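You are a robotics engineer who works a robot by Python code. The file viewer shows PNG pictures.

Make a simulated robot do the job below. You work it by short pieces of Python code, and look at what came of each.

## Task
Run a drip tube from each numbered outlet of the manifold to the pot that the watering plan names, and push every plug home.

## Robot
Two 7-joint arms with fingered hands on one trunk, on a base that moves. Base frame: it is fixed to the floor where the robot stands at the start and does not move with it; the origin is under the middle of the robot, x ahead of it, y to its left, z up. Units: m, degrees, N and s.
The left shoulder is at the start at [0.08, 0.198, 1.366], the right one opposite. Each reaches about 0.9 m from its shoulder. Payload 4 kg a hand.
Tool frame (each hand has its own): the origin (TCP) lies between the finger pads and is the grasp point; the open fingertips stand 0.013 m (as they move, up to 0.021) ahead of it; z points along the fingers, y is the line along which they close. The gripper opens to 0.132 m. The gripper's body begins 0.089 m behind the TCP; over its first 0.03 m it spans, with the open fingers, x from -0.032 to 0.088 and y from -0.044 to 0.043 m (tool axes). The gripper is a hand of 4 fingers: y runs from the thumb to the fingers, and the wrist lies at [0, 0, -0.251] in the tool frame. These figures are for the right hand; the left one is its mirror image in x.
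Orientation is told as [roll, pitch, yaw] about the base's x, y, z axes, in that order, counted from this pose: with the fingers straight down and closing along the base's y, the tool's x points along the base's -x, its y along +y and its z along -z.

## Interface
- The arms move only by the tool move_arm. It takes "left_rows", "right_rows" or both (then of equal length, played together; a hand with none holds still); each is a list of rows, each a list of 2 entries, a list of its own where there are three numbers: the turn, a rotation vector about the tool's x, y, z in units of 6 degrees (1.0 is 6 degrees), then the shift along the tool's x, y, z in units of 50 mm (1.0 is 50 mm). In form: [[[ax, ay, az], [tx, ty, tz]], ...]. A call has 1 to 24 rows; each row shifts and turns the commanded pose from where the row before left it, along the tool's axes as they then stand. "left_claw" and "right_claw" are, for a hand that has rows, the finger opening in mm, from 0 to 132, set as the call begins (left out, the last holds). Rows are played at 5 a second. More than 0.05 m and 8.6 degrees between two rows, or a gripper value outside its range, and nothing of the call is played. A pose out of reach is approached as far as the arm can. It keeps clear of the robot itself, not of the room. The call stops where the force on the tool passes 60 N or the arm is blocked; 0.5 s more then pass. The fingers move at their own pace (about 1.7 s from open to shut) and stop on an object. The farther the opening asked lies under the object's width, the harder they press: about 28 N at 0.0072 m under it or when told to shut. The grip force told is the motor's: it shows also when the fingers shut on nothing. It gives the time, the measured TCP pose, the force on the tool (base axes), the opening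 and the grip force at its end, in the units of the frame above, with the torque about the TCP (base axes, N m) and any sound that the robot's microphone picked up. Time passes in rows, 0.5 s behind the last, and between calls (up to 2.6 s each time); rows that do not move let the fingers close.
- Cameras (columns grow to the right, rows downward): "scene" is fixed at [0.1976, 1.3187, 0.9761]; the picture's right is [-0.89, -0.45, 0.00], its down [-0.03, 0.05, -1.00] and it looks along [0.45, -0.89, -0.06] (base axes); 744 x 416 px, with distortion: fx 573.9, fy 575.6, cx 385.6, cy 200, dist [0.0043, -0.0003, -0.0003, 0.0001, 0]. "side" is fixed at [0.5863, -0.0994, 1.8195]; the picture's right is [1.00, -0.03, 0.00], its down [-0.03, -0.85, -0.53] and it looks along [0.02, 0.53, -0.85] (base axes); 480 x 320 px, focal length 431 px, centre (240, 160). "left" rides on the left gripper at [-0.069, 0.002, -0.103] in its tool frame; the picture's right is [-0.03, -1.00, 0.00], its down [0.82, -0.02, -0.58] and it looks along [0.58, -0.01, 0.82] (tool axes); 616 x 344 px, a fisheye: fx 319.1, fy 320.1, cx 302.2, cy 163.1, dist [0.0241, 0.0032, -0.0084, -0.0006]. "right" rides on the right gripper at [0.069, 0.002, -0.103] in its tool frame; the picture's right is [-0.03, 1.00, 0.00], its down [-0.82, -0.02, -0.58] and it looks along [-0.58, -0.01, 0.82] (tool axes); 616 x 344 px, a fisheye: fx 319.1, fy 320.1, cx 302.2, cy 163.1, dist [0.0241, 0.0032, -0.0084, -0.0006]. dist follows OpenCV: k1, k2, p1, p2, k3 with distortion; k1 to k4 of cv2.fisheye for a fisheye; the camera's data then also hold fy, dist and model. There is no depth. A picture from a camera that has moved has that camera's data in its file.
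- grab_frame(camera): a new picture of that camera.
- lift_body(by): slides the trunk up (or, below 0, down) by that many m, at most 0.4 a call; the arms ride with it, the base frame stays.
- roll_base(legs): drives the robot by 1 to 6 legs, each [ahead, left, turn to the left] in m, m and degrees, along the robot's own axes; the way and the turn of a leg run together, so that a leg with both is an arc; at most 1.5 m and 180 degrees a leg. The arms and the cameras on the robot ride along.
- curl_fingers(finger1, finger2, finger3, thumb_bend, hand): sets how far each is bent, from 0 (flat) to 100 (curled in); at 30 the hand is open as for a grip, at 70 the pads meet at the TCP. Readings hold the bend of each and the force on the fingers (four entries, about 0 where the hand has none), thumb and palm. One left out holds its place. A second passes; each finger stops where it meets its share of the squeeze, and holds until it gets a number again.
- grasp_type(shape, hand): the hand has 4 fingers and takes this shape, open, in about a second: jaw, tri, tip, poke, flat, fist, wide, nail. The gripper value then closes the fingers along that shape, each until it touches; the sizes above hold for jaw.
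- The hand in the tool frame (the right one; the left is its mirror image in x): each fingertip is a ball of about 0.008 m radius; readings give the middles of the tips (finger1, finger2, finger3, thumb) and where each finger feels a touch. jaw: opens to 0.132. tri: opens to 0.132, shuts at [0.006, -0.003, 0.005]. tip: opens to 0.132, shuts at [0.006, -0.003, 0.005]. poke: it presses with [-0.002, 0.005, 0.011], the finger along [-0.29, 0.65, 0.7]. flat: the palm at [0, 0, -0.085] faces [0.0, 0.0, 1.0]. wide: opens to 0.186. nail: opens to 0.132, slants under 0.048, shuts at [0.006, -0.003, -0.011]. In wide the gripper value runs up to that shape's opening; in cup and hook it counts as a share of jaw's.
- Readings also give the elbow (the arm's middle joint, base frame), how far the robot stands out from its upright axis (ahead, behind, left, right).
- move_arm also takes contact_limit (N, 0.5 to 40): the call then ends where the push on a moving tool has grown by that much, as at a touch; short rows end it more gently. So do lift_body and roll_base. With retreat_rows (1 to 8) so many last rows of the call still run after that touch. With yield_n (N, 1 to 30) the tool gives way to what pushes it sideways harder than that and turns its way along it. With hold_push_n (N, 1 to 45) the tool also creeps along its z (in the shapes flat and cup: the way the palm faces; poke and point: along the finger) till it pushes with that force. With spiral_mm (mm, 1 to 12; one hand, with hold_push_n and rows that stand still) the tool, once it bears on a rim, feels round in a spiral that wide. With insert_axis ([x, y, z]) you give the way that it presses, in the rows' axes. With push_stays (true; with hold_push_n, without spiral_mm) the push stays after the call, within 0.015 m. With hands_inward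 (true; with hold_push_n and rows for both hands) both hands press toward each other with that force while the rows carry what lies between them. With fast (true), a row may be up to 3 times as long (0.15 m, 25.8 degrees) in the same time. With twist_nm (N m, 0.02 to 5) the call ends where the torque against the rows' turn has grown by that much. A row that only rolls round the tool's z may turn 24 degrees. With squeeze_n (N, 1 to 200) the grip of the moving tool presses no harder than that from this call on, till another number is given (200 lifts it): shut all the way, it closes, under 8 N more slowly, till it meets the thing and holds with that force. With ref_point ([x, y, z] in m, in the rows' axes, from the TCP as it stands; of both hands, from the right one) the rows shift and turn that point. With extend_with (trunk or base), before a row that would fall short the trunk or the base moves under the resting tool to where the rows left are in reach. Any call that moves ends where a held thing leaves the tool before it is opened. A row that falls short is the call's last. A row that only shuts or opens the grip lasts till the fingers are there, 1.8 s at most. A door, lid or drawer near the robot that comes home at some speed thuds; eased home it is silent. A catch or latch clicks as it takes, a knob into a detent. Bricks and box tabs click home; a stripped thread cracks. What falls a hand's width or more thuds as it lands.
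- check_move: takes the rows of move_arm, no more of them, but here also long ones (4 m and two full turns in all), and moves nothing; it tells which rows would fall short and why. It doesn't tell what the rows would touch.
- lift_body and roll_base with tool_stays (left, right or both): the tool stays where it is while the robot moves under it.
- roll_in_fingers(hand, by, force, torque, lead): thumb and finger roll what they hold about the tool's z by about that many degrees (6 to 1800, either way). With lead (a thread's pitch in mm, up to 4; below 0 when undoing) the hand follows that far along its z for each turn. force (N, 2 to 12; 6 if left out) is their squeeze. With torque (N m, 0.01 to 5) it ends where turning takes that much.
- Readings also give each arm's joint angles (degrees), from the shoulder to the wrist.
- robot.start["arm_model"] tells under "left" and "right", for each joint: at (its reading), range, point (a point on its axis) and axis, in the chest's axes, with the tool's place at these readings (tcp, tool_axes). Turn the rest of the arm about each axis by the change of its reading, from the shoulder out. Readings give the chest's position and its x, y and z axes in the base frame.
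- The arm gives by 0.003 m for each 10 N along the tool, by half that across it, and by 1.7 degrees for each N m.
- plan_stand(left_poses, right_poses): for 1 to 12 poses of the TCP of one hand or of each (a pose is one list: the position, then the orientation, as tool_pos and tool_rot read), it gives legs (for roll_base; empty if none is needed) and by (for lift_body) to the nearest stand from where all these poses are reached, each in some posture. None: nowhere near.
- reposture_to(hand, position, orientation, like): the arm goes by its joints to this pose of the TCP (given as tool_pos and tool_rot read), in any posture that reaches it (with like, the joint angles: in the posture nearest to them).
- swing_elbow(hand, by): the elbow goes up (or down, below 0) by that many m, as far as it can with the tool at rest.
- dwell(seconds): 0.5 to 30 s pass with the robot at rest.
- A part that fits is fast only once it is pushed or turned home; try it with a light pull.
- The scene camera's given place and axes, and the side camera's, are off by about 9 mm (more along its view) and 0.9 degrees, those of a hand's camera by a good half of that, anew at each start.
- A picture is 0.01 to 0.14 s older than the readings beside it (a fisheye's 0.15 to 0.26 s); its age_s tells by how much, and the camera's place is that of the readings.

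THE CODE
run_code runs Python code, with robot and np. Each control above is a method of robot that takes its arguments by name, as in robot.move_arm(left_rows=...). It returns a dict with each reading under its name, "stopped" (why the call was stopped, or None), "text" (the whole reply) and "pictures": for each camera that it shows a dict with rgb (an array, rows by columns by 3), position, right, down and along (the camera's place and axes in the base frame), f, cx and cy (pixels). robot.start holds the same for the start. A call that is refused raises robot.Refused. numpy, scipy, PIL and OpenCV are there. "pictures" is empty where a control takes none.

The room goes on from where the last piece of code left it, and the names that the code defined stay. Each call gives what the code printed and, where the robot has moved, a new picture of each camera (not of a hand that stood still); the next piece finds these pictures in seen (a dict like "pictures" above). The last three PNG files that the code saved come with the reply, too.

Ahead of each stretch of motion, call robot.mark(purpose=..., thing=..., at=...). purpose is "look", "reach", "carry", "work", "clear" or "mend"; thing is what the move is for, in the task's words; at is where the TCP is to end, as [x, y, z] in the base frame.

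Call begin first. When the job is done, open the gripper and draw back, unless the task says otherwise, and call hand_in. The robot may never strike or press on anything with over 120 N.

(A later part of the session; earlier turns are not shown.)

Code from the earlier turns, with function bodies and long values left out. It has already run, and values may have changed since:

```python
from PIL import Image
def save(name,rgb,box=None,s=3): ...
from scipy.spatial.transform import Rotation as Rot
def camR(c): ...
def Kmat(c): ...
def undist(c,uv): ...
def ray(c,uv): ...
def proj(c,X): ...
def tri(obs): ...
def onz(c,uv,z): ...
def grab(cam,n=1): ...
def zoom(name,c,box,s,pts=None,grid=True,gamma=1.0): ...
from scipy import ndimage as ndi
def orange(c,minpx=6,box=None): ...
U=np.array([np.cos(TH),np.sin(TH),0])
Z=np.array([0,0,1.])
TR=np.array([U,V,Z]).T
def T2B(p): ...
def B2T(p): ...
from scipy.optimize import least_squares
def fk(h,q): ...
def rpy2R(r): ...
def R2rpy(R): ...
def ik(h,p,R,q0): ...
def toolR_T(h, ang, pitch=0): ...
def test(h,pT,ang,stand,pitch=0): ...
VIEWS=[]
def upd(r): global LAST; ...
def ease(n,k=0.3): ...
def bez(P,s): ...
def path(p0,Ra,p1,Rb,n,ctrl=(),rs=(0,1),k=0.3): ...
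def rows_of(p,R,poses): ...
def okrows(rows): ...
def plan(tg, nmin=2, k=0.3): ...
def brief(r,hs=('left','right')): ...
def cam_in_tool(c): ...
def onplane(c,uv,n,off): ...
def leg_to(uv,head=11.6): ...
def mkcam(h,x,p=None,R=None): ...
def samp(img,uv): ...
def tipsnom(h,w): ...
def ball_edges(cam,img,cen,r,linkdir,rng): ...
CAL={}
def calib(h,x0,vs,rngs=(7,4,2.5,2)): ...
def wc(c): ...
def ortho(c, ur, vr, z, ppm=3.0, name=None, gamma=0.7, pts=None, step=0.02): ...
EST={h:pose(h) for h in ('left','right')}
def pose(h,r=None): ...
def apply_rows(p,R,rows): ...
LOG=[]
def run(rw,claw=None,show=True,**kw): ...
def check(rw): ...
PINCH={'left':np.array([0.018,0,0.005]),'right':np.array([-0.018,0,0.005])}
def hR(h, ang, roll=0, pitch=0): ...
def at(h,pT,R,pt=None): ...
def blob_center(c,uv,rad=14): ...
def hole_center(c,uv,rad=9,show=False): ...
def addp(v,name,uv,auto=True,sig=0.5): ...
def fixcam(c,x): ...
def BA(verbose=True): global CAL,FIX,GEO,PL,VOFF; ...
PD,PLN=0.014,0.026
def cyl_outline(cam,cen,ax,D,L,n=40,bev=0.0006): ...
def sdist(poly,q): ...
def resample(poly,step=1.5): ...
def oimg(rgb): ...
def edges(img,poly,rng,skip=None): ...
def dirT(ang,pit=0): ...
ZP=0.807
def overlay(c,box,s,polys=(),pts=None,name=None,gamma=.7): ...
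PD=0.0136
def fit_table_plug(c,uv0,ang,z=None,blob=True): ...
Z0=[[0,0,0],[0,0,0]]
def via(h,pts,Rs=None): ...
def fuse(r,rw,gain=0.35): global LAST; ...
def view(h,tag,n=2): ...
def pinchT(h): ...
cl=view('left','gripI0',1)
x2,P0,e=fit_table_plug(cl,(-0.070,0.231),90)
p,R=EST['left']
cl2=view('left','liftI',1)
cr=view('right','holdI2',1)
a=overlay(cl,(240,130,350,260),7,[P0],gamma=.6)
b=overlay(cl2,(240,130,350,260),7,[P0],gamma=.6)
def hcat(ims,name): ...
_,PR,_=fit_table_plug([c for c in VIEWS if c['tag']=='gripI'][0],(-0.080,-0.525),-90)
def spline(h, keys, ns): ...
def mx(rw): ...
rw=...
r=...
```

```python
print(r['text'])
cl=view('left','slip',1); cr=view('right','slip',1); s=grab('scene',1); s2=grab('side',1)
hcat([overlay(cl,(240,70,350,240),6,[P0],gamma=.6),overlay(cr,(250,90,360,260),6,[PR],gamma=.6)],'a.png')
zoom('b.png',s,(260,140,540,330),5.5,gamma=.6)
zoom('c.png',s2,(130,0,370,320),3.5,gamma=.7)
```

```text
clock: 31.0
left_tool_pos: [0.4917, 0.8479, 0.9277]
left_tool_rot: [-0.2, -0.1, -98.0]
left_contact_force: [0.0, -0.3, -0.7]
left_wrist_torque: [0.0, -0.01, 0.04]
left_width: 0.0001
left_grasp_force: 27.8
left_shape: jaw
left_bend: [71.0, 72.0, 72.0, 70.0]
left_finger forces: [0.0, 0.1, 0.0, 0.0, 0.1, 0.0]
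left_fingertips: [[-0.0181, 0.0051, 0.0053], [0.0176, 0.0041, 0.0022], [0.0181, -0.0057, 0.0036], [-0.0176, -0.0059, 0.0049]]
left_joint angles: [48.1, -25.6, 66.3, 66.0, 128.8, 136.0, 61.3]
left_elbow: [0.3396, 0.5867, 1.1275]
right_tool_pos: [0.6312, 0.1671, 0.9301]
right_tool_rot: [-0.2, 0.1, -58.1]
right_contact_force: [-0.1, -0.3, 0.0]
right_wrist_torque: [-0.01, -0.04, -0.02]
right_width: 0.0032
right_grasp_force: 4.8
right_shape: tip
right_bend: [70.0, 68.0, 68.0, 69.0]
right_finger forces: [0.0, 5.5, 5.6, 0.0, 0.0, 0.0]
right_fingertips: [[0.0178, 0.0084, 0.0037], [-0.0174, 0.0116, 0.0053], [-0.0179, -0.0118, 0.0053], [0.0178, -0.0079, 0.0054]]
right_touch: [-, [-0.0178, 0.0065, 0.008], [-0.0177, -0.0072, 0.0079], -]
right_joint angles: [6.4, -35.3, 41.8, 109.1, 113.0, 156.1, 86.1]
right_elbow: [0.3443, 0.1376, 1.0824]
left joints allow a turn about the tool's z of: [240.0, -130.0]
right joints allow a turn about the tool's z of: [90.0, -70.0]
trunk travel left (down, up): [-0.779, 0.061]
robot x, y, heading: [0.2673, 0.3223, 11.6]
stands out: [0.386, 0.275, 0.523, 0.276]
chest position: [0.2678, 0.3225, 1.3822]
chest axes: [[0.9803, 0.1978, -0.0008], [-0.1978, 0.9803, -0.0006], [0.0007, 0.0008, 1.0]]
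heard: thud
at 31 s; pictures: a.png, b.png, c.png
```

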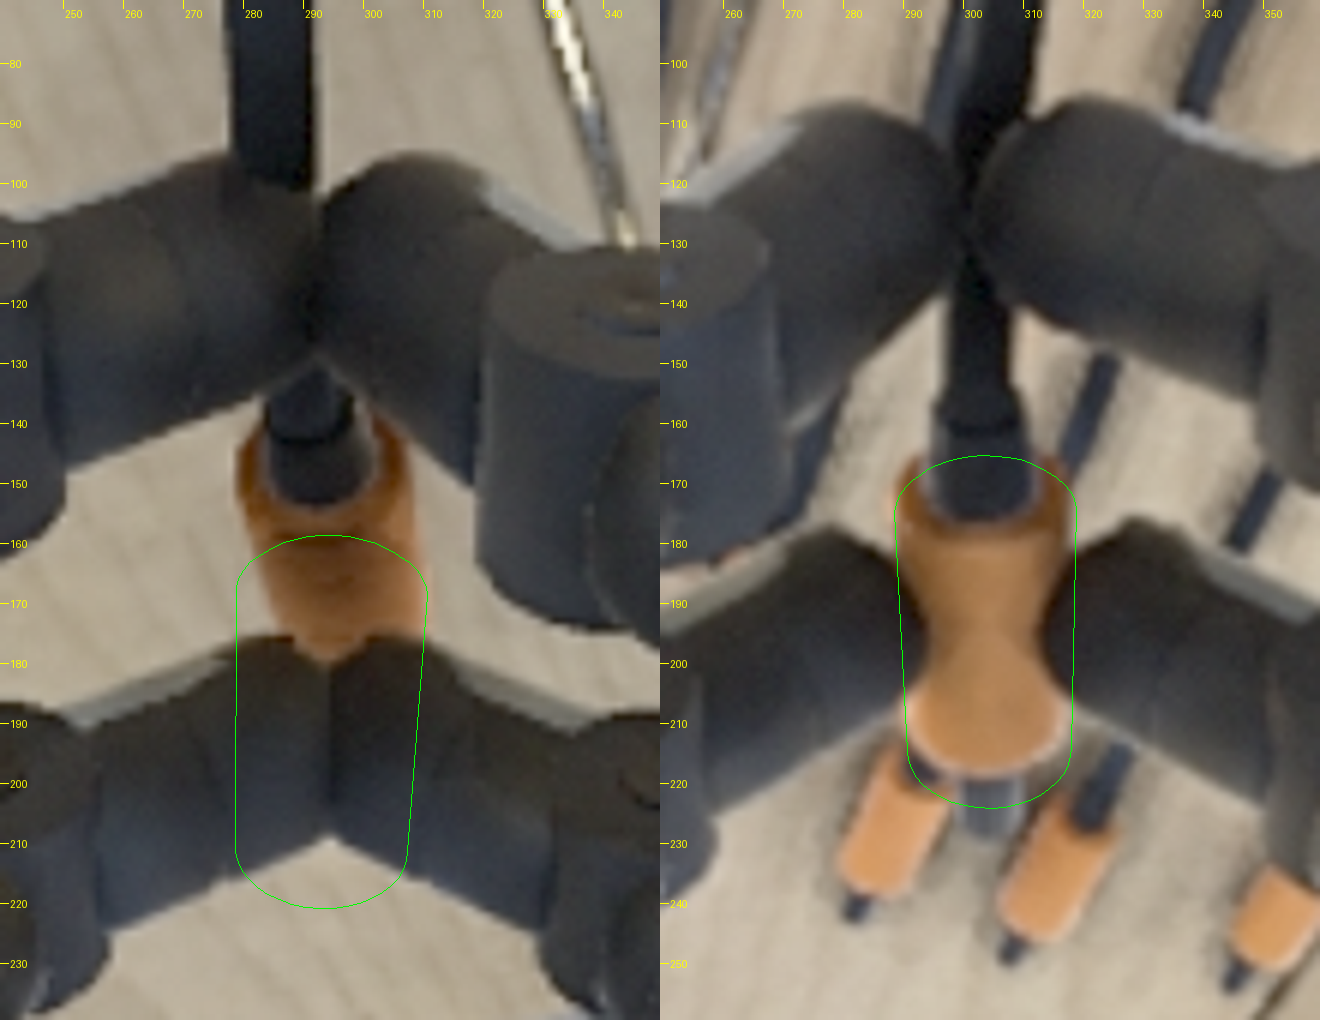

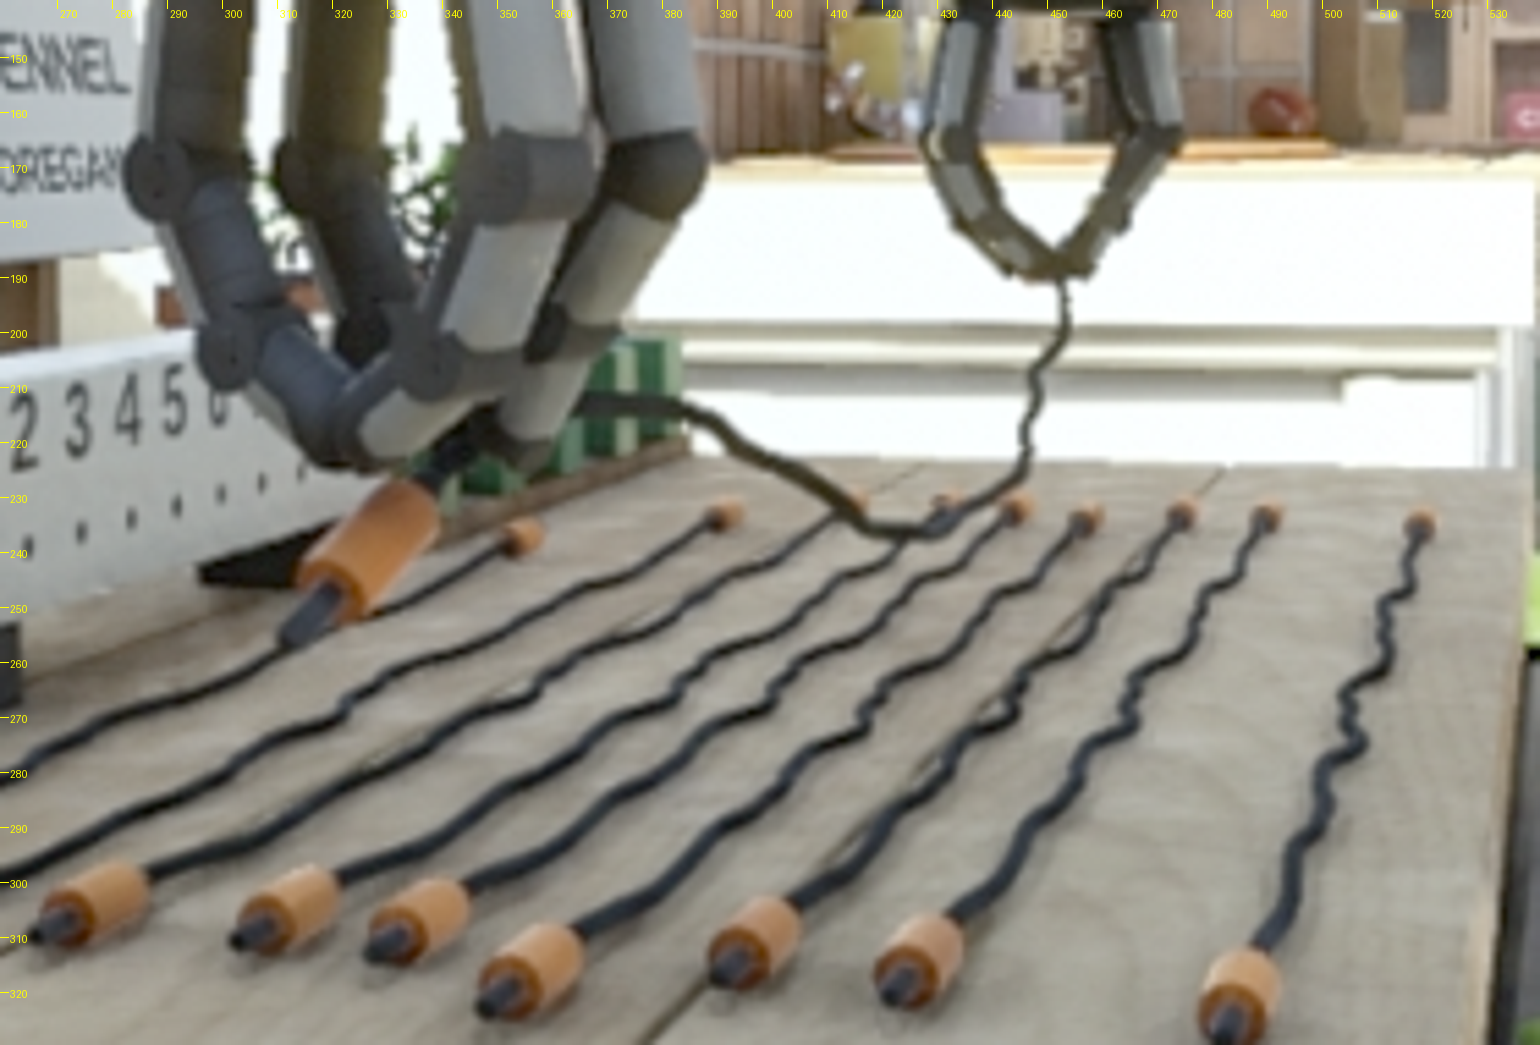

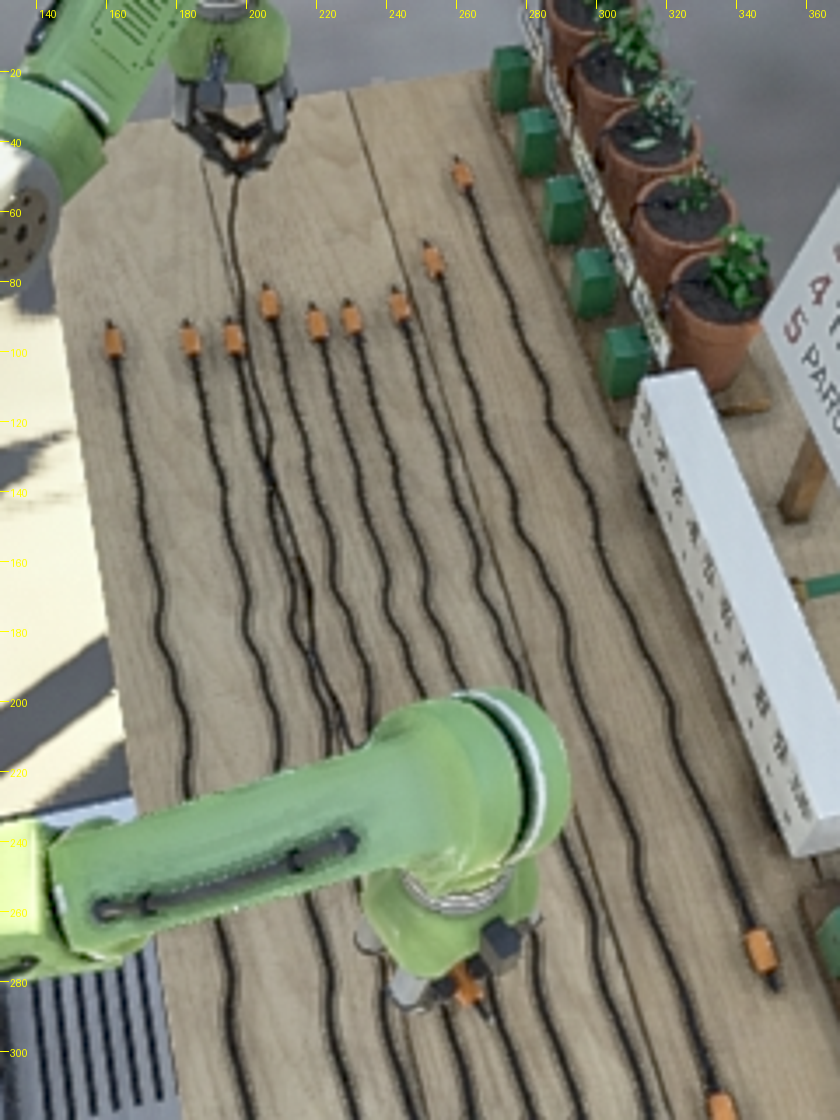

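```python
def toolcam(c):
    d=mkcam(c['h'],CAL[c['h']]); d['rgb']=c['rgb']; return d
def plug_axes(h,x):
    # x: axial(mm, along the plug from the pinch), y(mm), z(mm below the tip centres), yaw(deg), pitch(deg, front up)
    sg=1 if h=='left' else -1
    f=np.array([sg,0,0.]); up=np.array([0,0,-1.]); lf=np.cross(up,f)
    a,p=np.radians(x[3:5]); d=f*np.cos(a)*np.cos(p)+lf*np.sin(a)*np.cos(p)+up*np.sin(p)
    u2=up-d*(up@d); u2/=np.linalg.norm(u2)
    return PINCH[h]+(f*x[0]+lf*x[1]-up*x[2])/1000,d,u2
def plug_feats(h,x):
    cam=mkcam(h,CAL[h]); c,d,u2=plug_axes(h,x)
    s=c+d*0.0255; v=s-cam['position']; v/=np.linalg.norm(v); n=d-v*(d@v); n/=np.linalg.norm(n)
    return proj(cam,[c-d*0.013+u2*0.00375,c+d*0.013+u2*0.007,s+n*0.0025,c-d*0.0105+u2*0.003,c+d*0.010+u2*0.002,c+d*0.0235])
def meas_feats(c,x,dbg=False):
    h=c['h']; F=plug_feats(h,x); rgb=c['rgb'].astype(float); ch=((rgb[...,0]-rgb[...,2]))[...,None]; lum=rgb.mean(-1)[...,None]
    a=F[2]-F[0]; a/=np.linalg.norm(a); b=np.array([a[1],-a[0]]); s=np.arange(-6,6.01,.125); out=[]
    def prof(img,q,d,w,half,s=s): return np.mean([samp(img,q+s[:,None]*d+k*w)[:,0] for k in np.linspace(-half,half,5)],0)
    def pk(g,s=s):
        i=np.argmax(g[2:-2])+2; return s[i]
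    G=lambda v:ndi.gaussian_filter1d(v,5,order=1)
    v=prof(ch,F[0],a,b,2.5); lo=v[:16].mean(); thr=lo+0.25*(v.max()-lo); i=np.argmax(v>thr); out.append(F[0]+a*s[i])
    out.append(F[1]+a*pk(-G(prof(rgb[...,:1],F[1],a,b,2.0))))
    out.append(F[2]+a*pk(G(prof(lum,F[2],a,b,1.0))))
    for k,img,hw,sg in ((3,ch,15,1),(4,ch,14,1),(5,lum,5,-1)):
        ss=np.arange(-hw-6,hw+6.01,.125); g=sg*G(prof(img,F[k],b,a,1.0,ss)); m=len(ss)//2; w=int(max(hw-6,1)*8)
        l=ss[:m-w][np.argmax(g[:m-w])]; r_=ss[m+w:][np.argmin(g[m+w:])]; out.append(F[k]+b*(l+r_)/2)
    return np.array(out),a,b
FOFF={'left':np.zeros(3),'right':np.zeros(3)}
def inhand(c,x0,ax_sig=0.4,use=(1,1,1,1,1,1),verbose=True):
    h=c['h']; x=np.array(x0,float)
    for it in range(3):
        M,a,b=meas_feats(c,x)
        def f(y):
            E=plug_feats(h,y)-M
            return np.r_[(E[:3]@a+FOFF[h])/0.35*np.array(use[:3]),E[3:]@b/0.35*np.array(use[3:]),(y[0]-x0[0])/ax_sig,(y[4]-x0[4])/8,(y[3]-x0[3])/8]
        s=least_squares(f,x,loss='soft_l1'); x=s.x
    if verbose: print(h,'inhand ax,y,z,yaw,pitch',np.round(x,2),'res',np.round(s.fun[:6]*0.35,2))
    return x,M
def inhand_from_table(c,xt):
    h=c['h']; P=c['R'].T@(T2B([xt[0]/1000,xt[1]/1000,ZP])-c['p'])-PINCH[h]; d=c['R'].T@TR@dirT(xt[2])
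    sg=1 if h=='left' else -1; f=np.array([sg,0,0.]); up=np.array([0,0,-1.]); lf=np.cross(up,f)
    return np.array([P@f*1000,P@lf*1000,P[2]*1000,np.degrees(np.arctan2(d@lf,d@f)),np.degrees(np.arcsin(d@up))])
def show_inhand(c,x,M=None,extra=None,box=None,s=6):
    h=c['h']; cen,d,u2=plug_axes(h,x); cam=mkcam(h,CAL[h]); cx=int(proj(cam,cen)[0])
    polys=[cyl_outline(cam,cen,d,PD,PLN),cyl_outline(cam,cen+d*0.0205,d,0.005,0.015,bev=0.0018)]
    pts=[] if M is None else list(M)
    if extra is not None: pts+=list(extra)
    return overlay(c,box or (cx-55,140,cx+55,290),s,polys,pts=pts or None,gamma=.6)
def V_(tag): return [c for c in VIEWS if c['tag']==tag][-1]
ims=[]
for tag,uv,ang in (('downI',(-0.080,-0.525),-90),('gripI',(-0.080,-0.525),-90),('gripI0',(-0.070,0.231),90),('dragH',(-0.070,0.233),90)):
    c=V_(tag); xt,_,_=fit_table_plug(c,uv,ang); xi=inhand_from_table(c,xt); M,a,b=meas_feats(c,xi); E=M-plug_feats(c['h'],xi)
    print(tag,np.round(xi,2),np.round(E[:3]@a,2),np.round(E[3:]@b,2)); ims.append(show_inhand(c,xi,M,s=3.5))
hcat(ims,'a.png')
```

```text
downI [  4.85   7.77   6.66 179.71   0.3 ] [-4.    3.87 -2.5 ] [0.25 0.13 2.31]
gripI [ 2.25  0.06  1.74 -0.46 -0.  ] [-0.25 -0.5   1.  ] [ 0.06  0.06 -0.19]
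gripI0 [ 1.73 -0.08  1.87 -1.77 -0.2 ] [-0.12 -0.37  0.87] [-0.56  0.06 -0.13]
dragH [ 4.82 -3.14  7.78 -1.19 -0.2 ] [-0.25 -0.25  1.25] [0.25 0.06 0.56]
at 31 s; pictures: a.png
```

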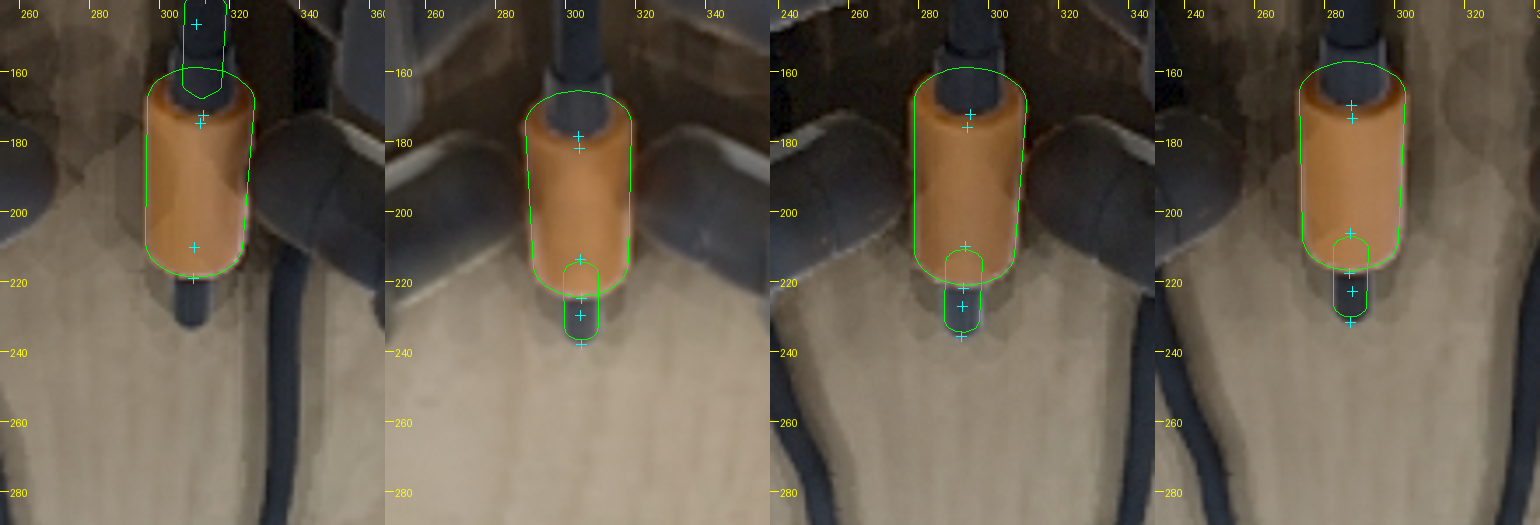

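```python
for h in FOFF: FOFF[h]=np.array([-0.2,-0.4,1.0])
x0=np.array([2.0,0,1.6,0,0])
for tag in ('gripI','holdI2'): inhand(V_(tag),x0)
c=[c for c in VIEWS if c['tag']=='liftI']; inhand(c[0],x0); inhand(c[1],[1.7,0,1.8,0,0])
c=[c for c in VIEWS if c['tag']=='slip'][1]; xr,M=inhand(c,[2.0,0,4.5,0,-4],use=(1,1,0.3,1,1,0.3)); show_inhand(c,xr,M,s=7).save('a.png')
```

```text
right inhand ax,y,z,yaw,pitch [ 2.03  0.07  1.52 -0.64 -0.1 ] res [-0.06  0.13 -0.08  0.04 -0.11  0.07]
right inhand ax,y,z,yaw,pitch [ 2.01 -0.11  3.11 -0.54 -3.06] res [-0.01  0.02 -0.01  0.04 -0.13  0.08]
right inhand ax,y,z,yaw,pitch [ 1.98 -0.14  1.5  -0.52 -1.43] res [ 0.05 -0.11  0.07  0.03 -0.08  0.05]
left inhand ax,y,z,yaw,pitch [ 1.77  0.08  3.52 -0.02  1.56] res [-0.14  0.42 -0.17  0.01 -0.03  0.02]
right inhand ax,y,z,yaw,pitch [ 2.01 -0.48  4.73  0.63 -6.22] res [-0.01  0.02 -0.03  0.02 -0.06  0.12]
at 31 s; pictures: a.png
```

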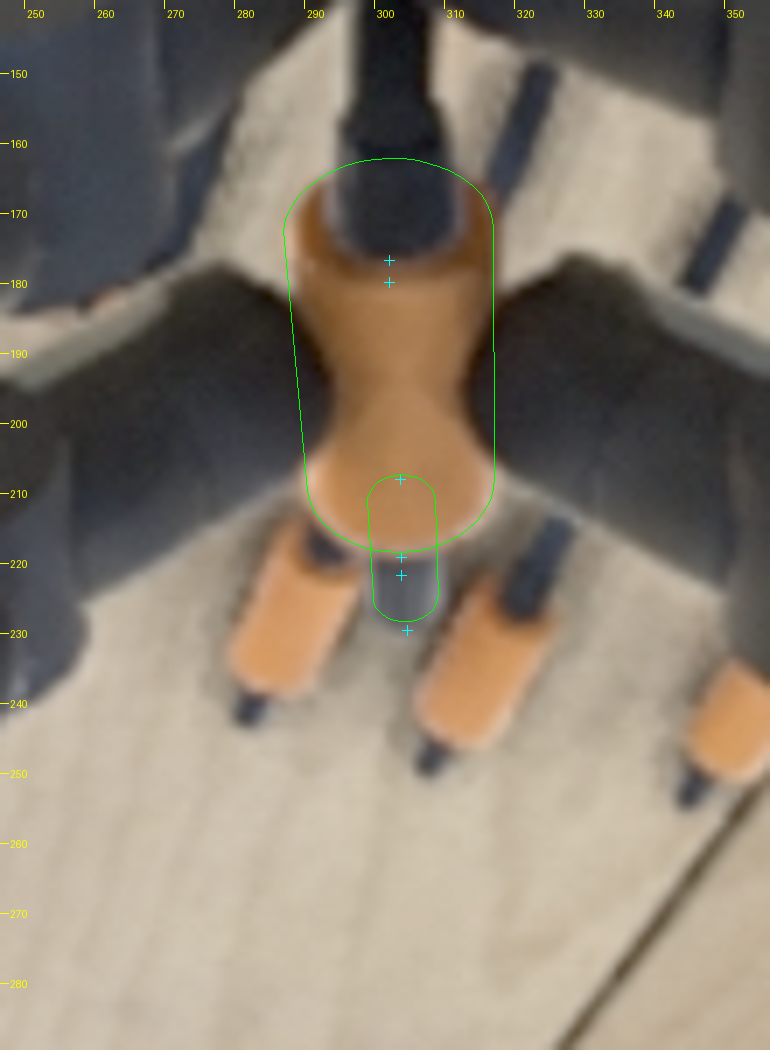

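```python
rw={'left':spline('left',[((-0.20,0.50,0.885),72,0),((-0.155,0.515,0.832),75,0)],[8,8]),
    'right':spline('right',[((-0.155,-0.095,0.885),-35,0,3),((-0.043,-0.025,0.854),0,0,6.2)],[8,8])}
print(mx(rw))
if check(rw):
    robot.mark(purpose="carry",thing="tube for outlet 6",at=at('right',(-0.043,-0.025,0.854),hR('right',0,0,6.2))['p'].tolist())
    r=run(rw); print(r['right_fingertips'],r.get('right_touch'))
    cr=view('right','pre6',1); cl=view('left','setdown',1)
    xr,M=inhand(cr,xr); show_inhand(cr,xr,M,extra=[proj(wc(cr),T2B(HOLE['m6']))],s=7).save('a.png')
```

```text
{'left': (np.float64(0.5), 12, 16), 'right': (np.float64(5.4), 27, 16)}
every row is in reach
   left meas-pred mm [ 0.5 -0.9 -1.4] deg [-0.04  0.22 -0.2 ]
   right meas-pred mm [-0.4  0.1  1.6] deg [ 0.  -0.2  0.1]
t 34.8 stopped None base [0.2673, 0.3223, 11.6] chest [0.2701, 0.3246, 1.3828]
  >> left joints allow a turn about the tool's z of: [260.0, -90.0]
  >> right joints allow a turn about the tool's z of: [100.0, -250.0]
left T [-0.1592  0.4968  0.8356] rot [-0.2, -0.1, -93.6] F(T) [-0.1 -0.3  0. ] w 0.0001 g 28.2 ff [0.0, 0.0, 0.0, 0.0, 0.0, 0.1] q [ 42   4  37  52 143 113  86]
right T [-0.0619 -0.0249  0.8586] rot [0.0, -6.4, 11.7] F(T) [-0.8 -0.3 -0.1] w 0.0029 g 5.1 ff [0.0, 0.0, 0.0, 0.1, 0.0, 0.0] q [-23   9  20  72 139 116  74]
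[[0.0178, 0.0084, 0.0037], [-0.0181, 0.0059, 0.0035], [-0.0183, -0.0055, 0.0045], [0.0176, -0.0094, 0.0054]] None
right inhand ax,y,z,yaw,pitch [ 2.06 -0.49 10.65 -1.53 -2.33] res [-0.15  0.61 -0.22  0.13 -4.03  0.3 ]
at 35 s; pictures: scene, right, left, side, a.png
```

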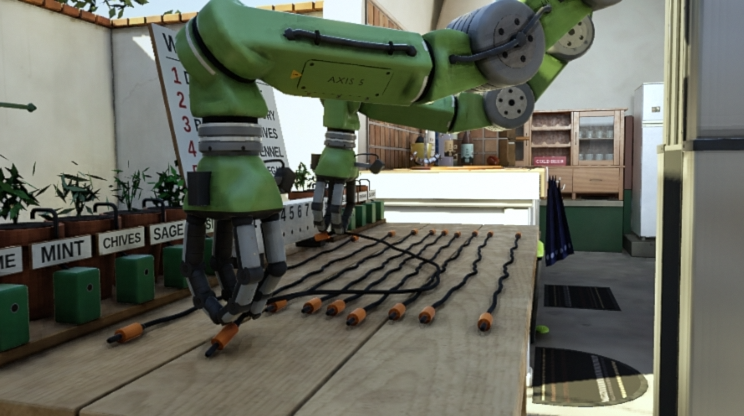

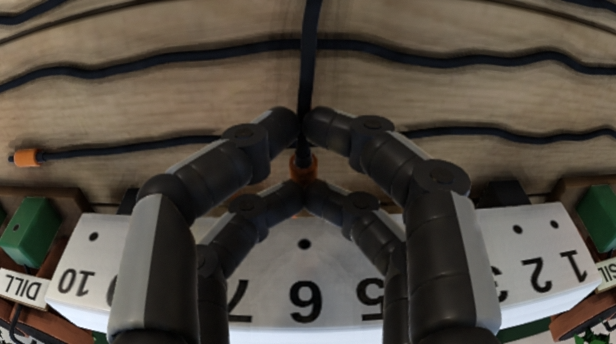

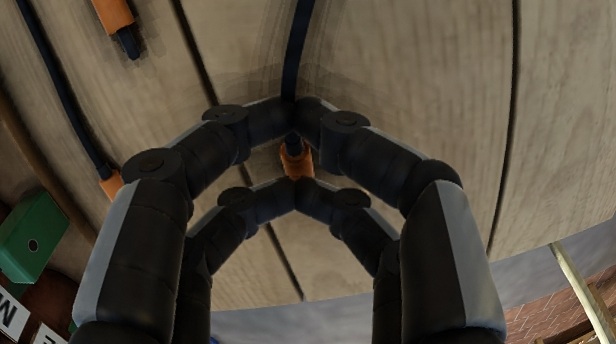

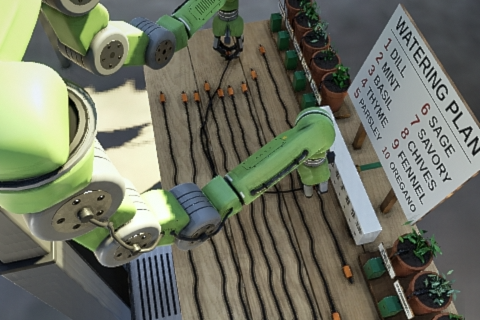

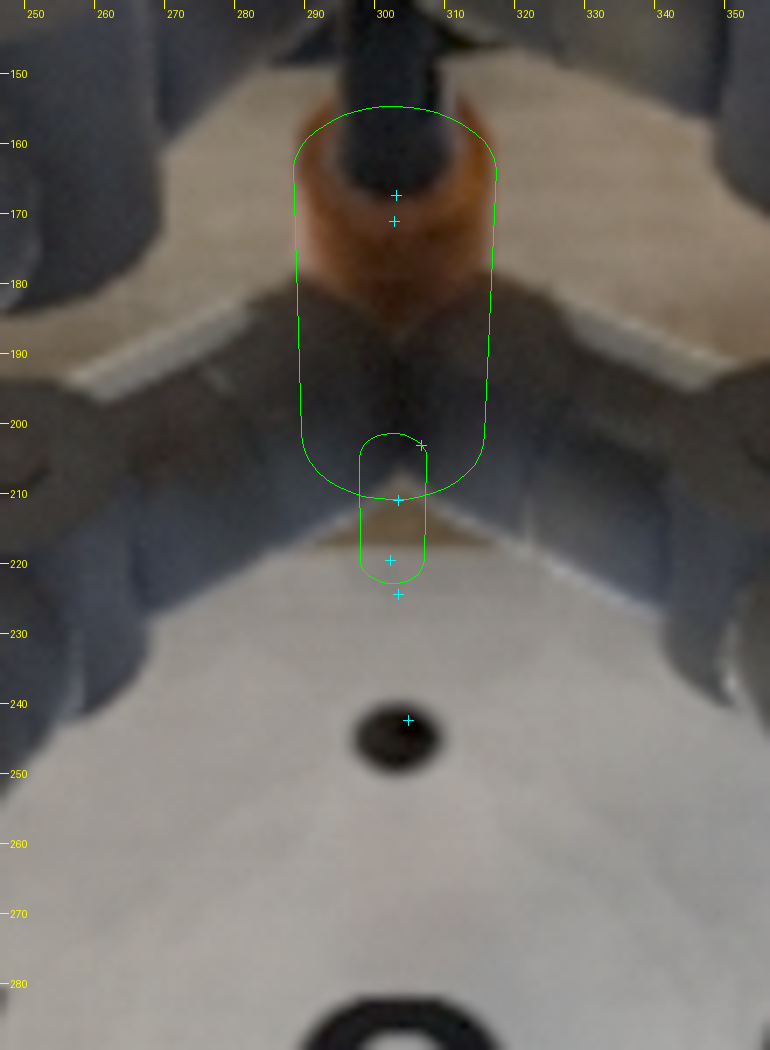

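```python
s=grab('scene',2); s2=grab('side',2)
zoom('a.png',s,(290,180,400,270),13,gamma=.6)
zoom('b.png',s,(170,220,500,370),4.6,gamma=.6)
zoom('c.png',s2,(160,0,370,260),4.5,gamma=.7)
print(r['text'])
```

```text
clock: 34.8
left_tool_pos: [0.5805, 0.8969, 0.8356]
left_tool_rot: [-0.2, -0.1, -93.6]
left_contact_force: [0.0, -0.3, 0.0]
left_wrist_torque: [-0.01, 0.02, -0.03]
left_width: 0.0001
left_grasp_force: 28.2
left_shape: jaw
left_bend: [71.0, 72.0, 72.0, 70.0]
left_finger forces: [0.0, 0.0, 0.0, 0.0, 0.0, 0.1]
left_fingertips: [[-0.0181, 0.0051, 0.0053], [0.0176, 0.0041, 0.0022], [0.0181, -0.0057, 0.0036], [-0.0176, -0.0059, 0.0049]]
left_joint angles: [41.8, 4.1, 36.8, 51.7, 142.6, 113.3, 85.9]
left_elbow: [0.3955, 0.6514, 1.1121]
right_tool_pos: [0.7807, 0.4055, 0.8586]
right_tool_rot: [0.0, -6.4, 11.7]
right_contact_force: [-0.7, -0.5, -0.1]
right_wrist_torque: [0.03, -0.01, 0.02]
right_width: 0.0029
right_grasp_force: 5.1
right_shape: tip
right_bend: [70.0, 71.0, 71.0, 69.0]
right_finger forces: [0.0, 0.0, 0.0, 0.1, 0.0, 0.0]
right_fingertips: [[0.0178, 0.0084, 0.0037], [-0.0181, 0.0059, 0.0035], [-0.0183, -0.0055, 0.0045], [0.0176, -0.0094, 0.0054]]
right_joint angles: [-23.2, 9.3, 19.6, 71.9, 138.7, 116.3, 73.7]
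right_elbow: [0.4994, 0.2244, 1.0894]
left joints allow a turn about the tool's z of: [260.0, -90.0]
right joints allow a turn about the tool's z of: [100.0, -250.0]
trunk travel left (down, up): [-0.784, 0.056]
robot x, y, heading: [0.2673, 0.3223, 11.6]
stands out: [0.548, 0.275, 0.558, 0.285]
chest position: [0.2701, 0.3246, 1.3828]
chest axes: [[0.9803, 0.1977, -0.0022], [-0.1977, 0.9803, -0.0013], [0.0019, 0.0017, 1.0]]
at 35 s; pictures: a.png, b.png, c.png
```

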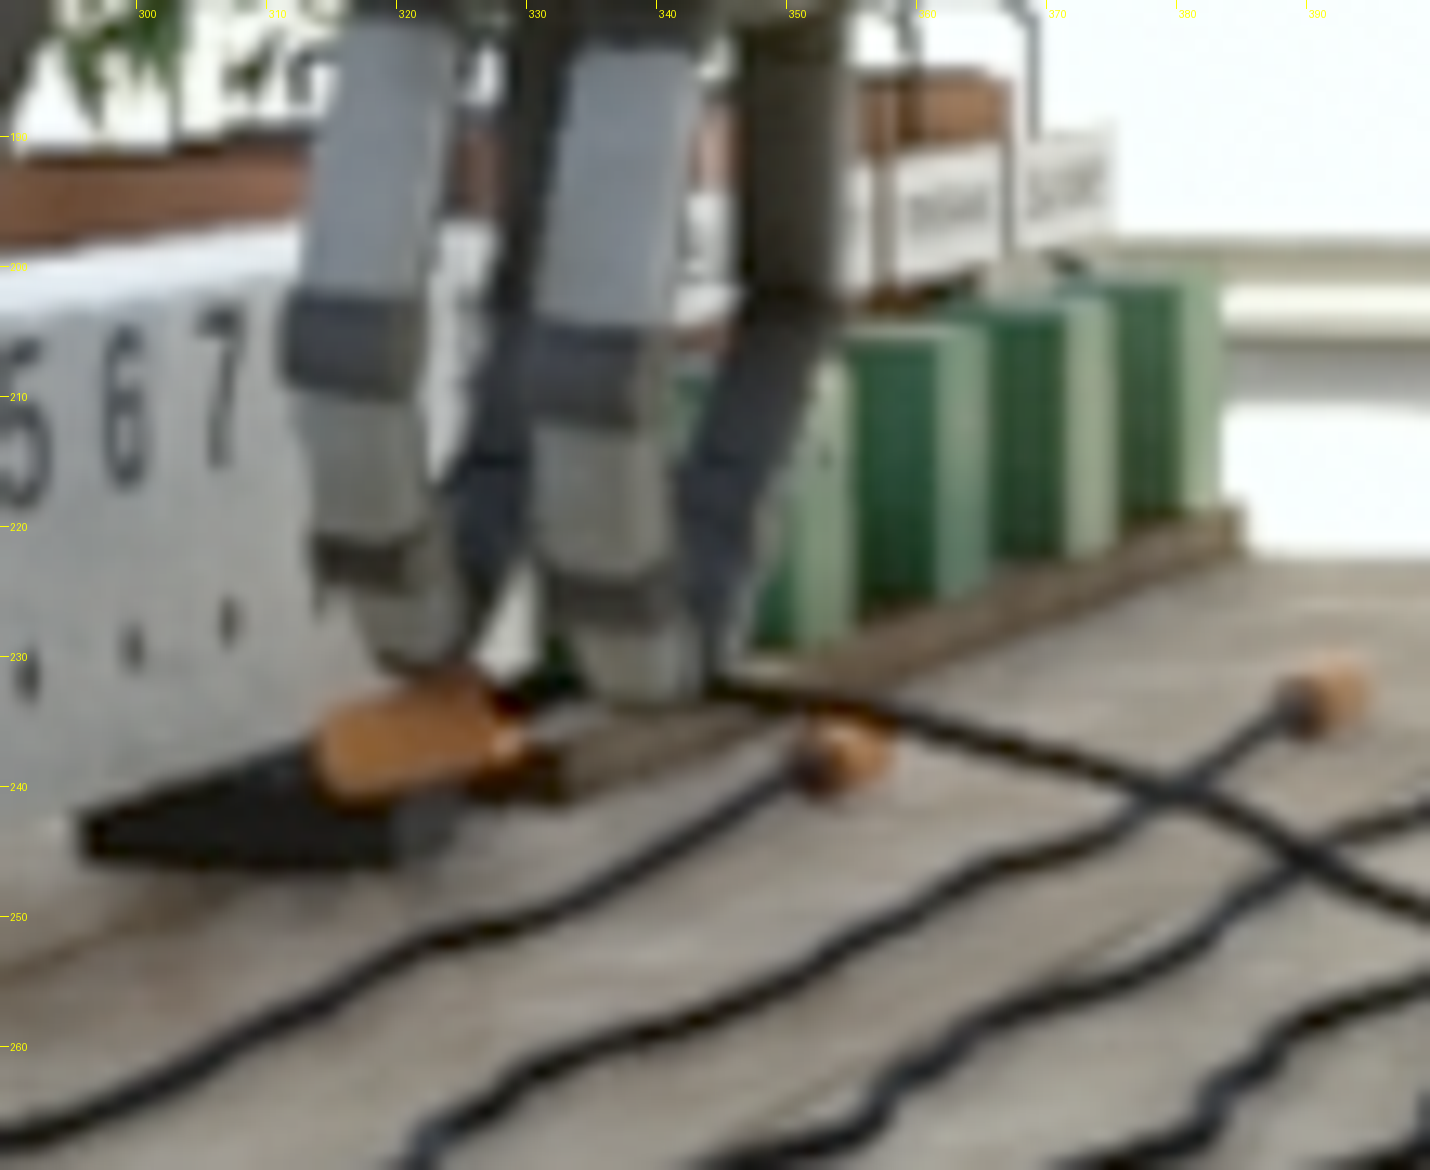

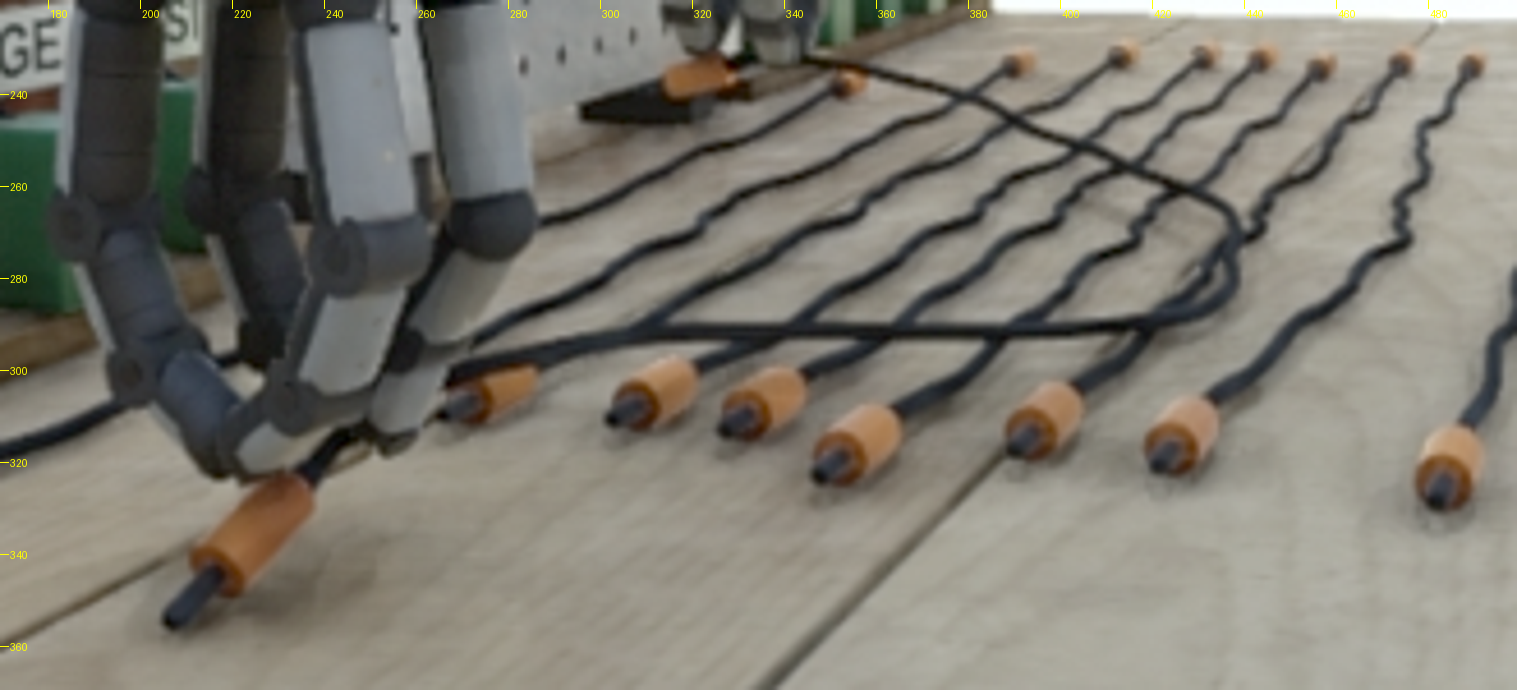

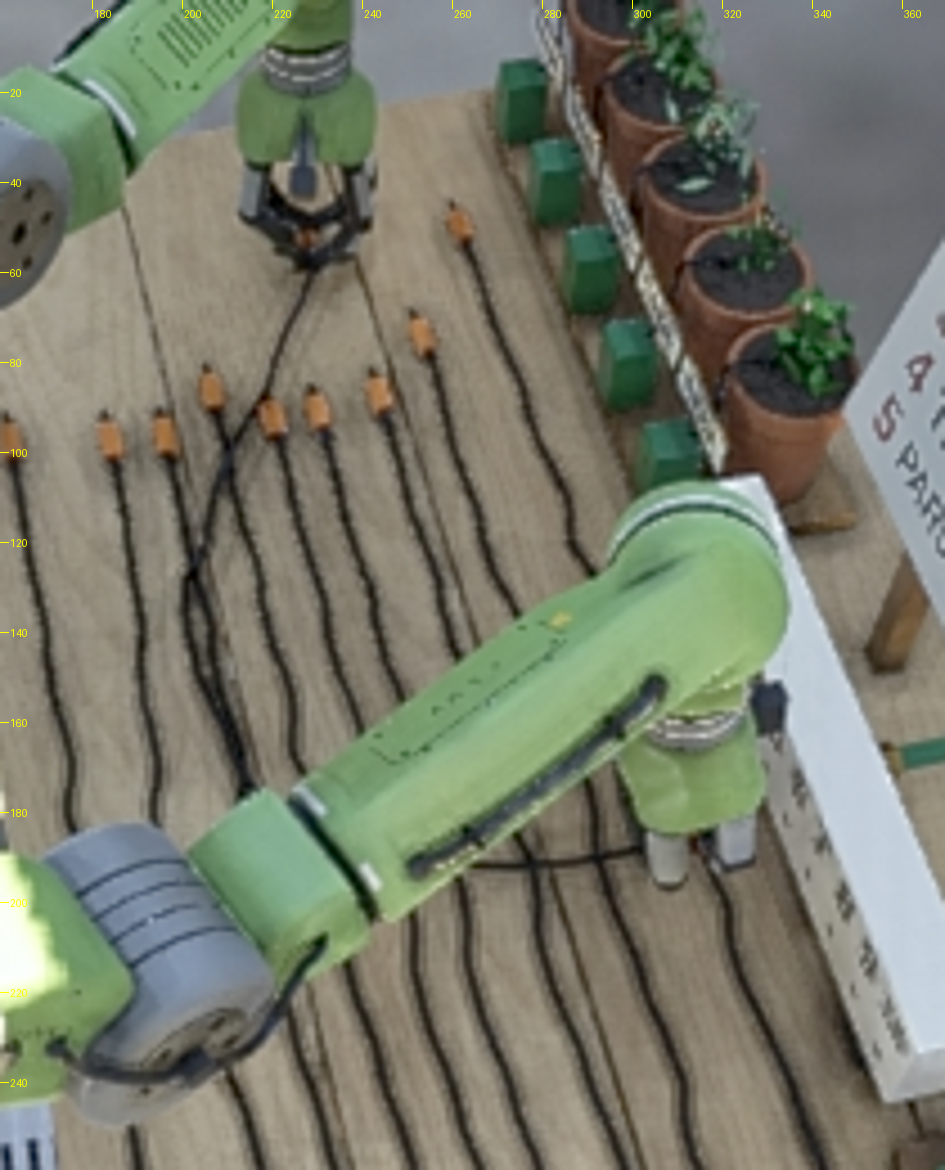

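```python
for i,c in enumerate(VIEWS):
    if c['h']=='right' and c['tag'] in('gripI','liftI','holdI','holdI2','slip'):
        print(c['tag'],end=' '); x_,M=inhand(c,[2.0,0,2.5,0,-2]); print('   ',M[:3,1])
for t,rw_,d in LOG:
    print(t,list(rw_),[len(v) for v in rw_.values()],'| R',d['right_finger forces'][1:3],d['right_grasp_force'],d['right_width'],d.get('right_touch'),'| L',d['left_finger forces'][1:3],d['left_grasp_force'])
```

```text
gripI right inhand ax,y,z,yaw,pitch [ 2.02  0.06  1.53 -0.65 -0.17] res [-0.04  0.09 -0.05  0.02 -0.07  0.04]
    [178.4344 224.8294 237.9187]
liftI right inhand ax,y,z,yaw,pitch [ 1.98 -0.14  1.49 -0.52 -1.49] res [ 0.05 -0.11  0.06  0.03 -0.08  0.05]
    [178.9249 224.8165 236.9748]
holdI right inhand ax,y,z,yaw,pitch [ 2.03  0.01  3.01 -0.82 -3.02] res [-0.06  0.14 -0.08  0.04 -0.11  0.07]
    [177.6707 222.1056 234.0506]
holdI2 right inhand ax,y,z,yaw,pitch [ 2.   -0.12  3.1  -0.52 -3.11] res [-0.    0.01 -0.    0.05 -0.15  0.09]
    [177.5039 222.062  233.7685]
slip right inhand ax,y,z,yaw,pitch [ 2.01 -0.51  4.7   0.39 -6.18] res [-0.02  0.04 -0.02  0.05 -0.17  0.1 ]
    [176.7378 219.125  229.5876]
11.5 ['right', 'left'] [12, 12] | R [0.1, 0.0] 0.1 0.0226 None | L [0.0, 0.1] 0.1
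13.0 ['right'] [5] | R [0.1, 0.3] 0.1 0.0228 [[0.0191, 0.0175, 0.0143], None, [-0.0176, -0.0175, 0.0142], [0.0182, -0.0212, 0.0139]] | L [0.0, 0.0] 0.1
13.7 ['right'] [1] | R [1.1, 0.8] 10.3 0.0112 [None, [-0.0196, 0.0102, 0.0101], [-0.0193, -0.0092, 0.0096], [0.0177, -0.0146, 0.0134]] | L [0.1, 0.0] 0.0
15.5 ['right'] [5] | R [9.0, 8.8] 7.7 0.0079 [None, [-0.0181, 0.0074, 0.0048], [-0.0179, -0.0071, 0.0064], None] | L [0.0, 0.0] 0.0
17.2 ['left'] [6] | R [2.6, 2.5] 0.9 0.0056 [None, [-0.0187, 0.006, 0.0075], [-0.0177, -0.0064, 0.0068], None] | L [0.1, 0.0] 0.1
19.1 ['left'] [7] | R [1.9, 1.9] 0.3 0.0045 [None, [-0.0177, 0.0069, 0.0066], [-0.0179, -0.0069, 0.0066], None] | L [0.0, 0.1] 0.0
20.2 ['left', 'right'] [7, 7] | R [24.2, 23.7] 28.1 0.0047 [None, [-0.0182, 0.0053, 0.0062], [-0.018, -0.0075, 0.0069], None] | L [0.1, 0.0] 0.1
21.6 ['left'] [4] | R [24.2, 23.7] 28.3 0.0047 [None, [-0.0186, 0.0059, 0.0067], [-0.0176, -0.0071, 0.0065], None] | L [0.0, 0.0] 0.1
22.7 ['left'] [2] | R [24.3, 23.8] 28.3 0.0047 [None, [-0.0189, 0.0057, 0.0051], [-0.0171, -0.007, 0.0059], None] | L [0.0, 0.0] 0.1
24.1 ['left'] [4] | R [24.1, 23.7] 28.4 0.0047 [None, [-0.0176, 0.0062, 0.0059], [-0.018, -0.0075, 0.0068], None] | L [0.8, 0.7] 0.1
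26.9 ['left'] [8] | R [24.2, 23.7] 28.3 0.0047 [None, [-0.0175, 0.0063, 0.0059], [-0.0186, -0.007, 0.0072], None] | L [24.2, 24.9] 28.3
31.0 ['left', 'right'] [12, 12] | R [5.5, 5.6] 4.8 0.0032 [None, [-0.0178, 0.0065, 0.008], [-0.0177, -0.0072, 0.0079], None] | L [0.1, 0.0] 27.8
34.8 ['left', 'right'] [16, 16] | R [0.0, 0.0] 5.1 0.0029 None | L [0.0, 0.0] 28.2
at 35 s; pictures: none, as the robot has not moved
```

```python
robot.mark(purpose="mend",thing="slipped plug for outlet 6",at=EST['right'][0].tolist())
r=robot.curl_fingers(hand='right',finger1=73,thumb_bend=73,finger2=62,finger3=62); fuse(r,{}); brief(r,['right']); print(r['right_fingertips'],r['right_bend'],r.get('right_touch'))
cr=view('right','reopen',1); s=grab('scene',2)
xr,M=inhand(cr,[2,0,4,0,-5]); show_inhand(cr,xr,M,s=7,box=(240,100,370,270)).save('a.png')
zoom('b.png',s,(290,180,400,270),11,gamma=.6)
```

```text
t 35.8 stopped None base [0.2673, 0.3223, 11.6] chest [0.27, 0.3246, 1.3828]
right T [-0.062  -0.0248  0.8586] rot [0.0, -6.4, 11.7] F(T) [-0.4  0.7  0.1] w 0.0018 g 0.1 ff [0.0, 0.0, 0.0, 0.0, 0.0, 0.1] q [-23   9  20  72 139 116  74]
[[0.0178, 0.0084, 0.0041], [-0.0183, 0.0208, 0.0051], [-0.0186, -0.0212, 0.0053], [0.0177, -0.0083, 0.0046]] [70.0, 62.0, 62.0, 69.0] None
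right inhand ax,y,z,yaw,pitch [ 2.07 -2.53  4.61  5.12  0.95] res [-0.17  1.14 -0.25 -0.12  4.27 -0.31]
at 36 s; pictures: scene, side, a.png, b.png
```

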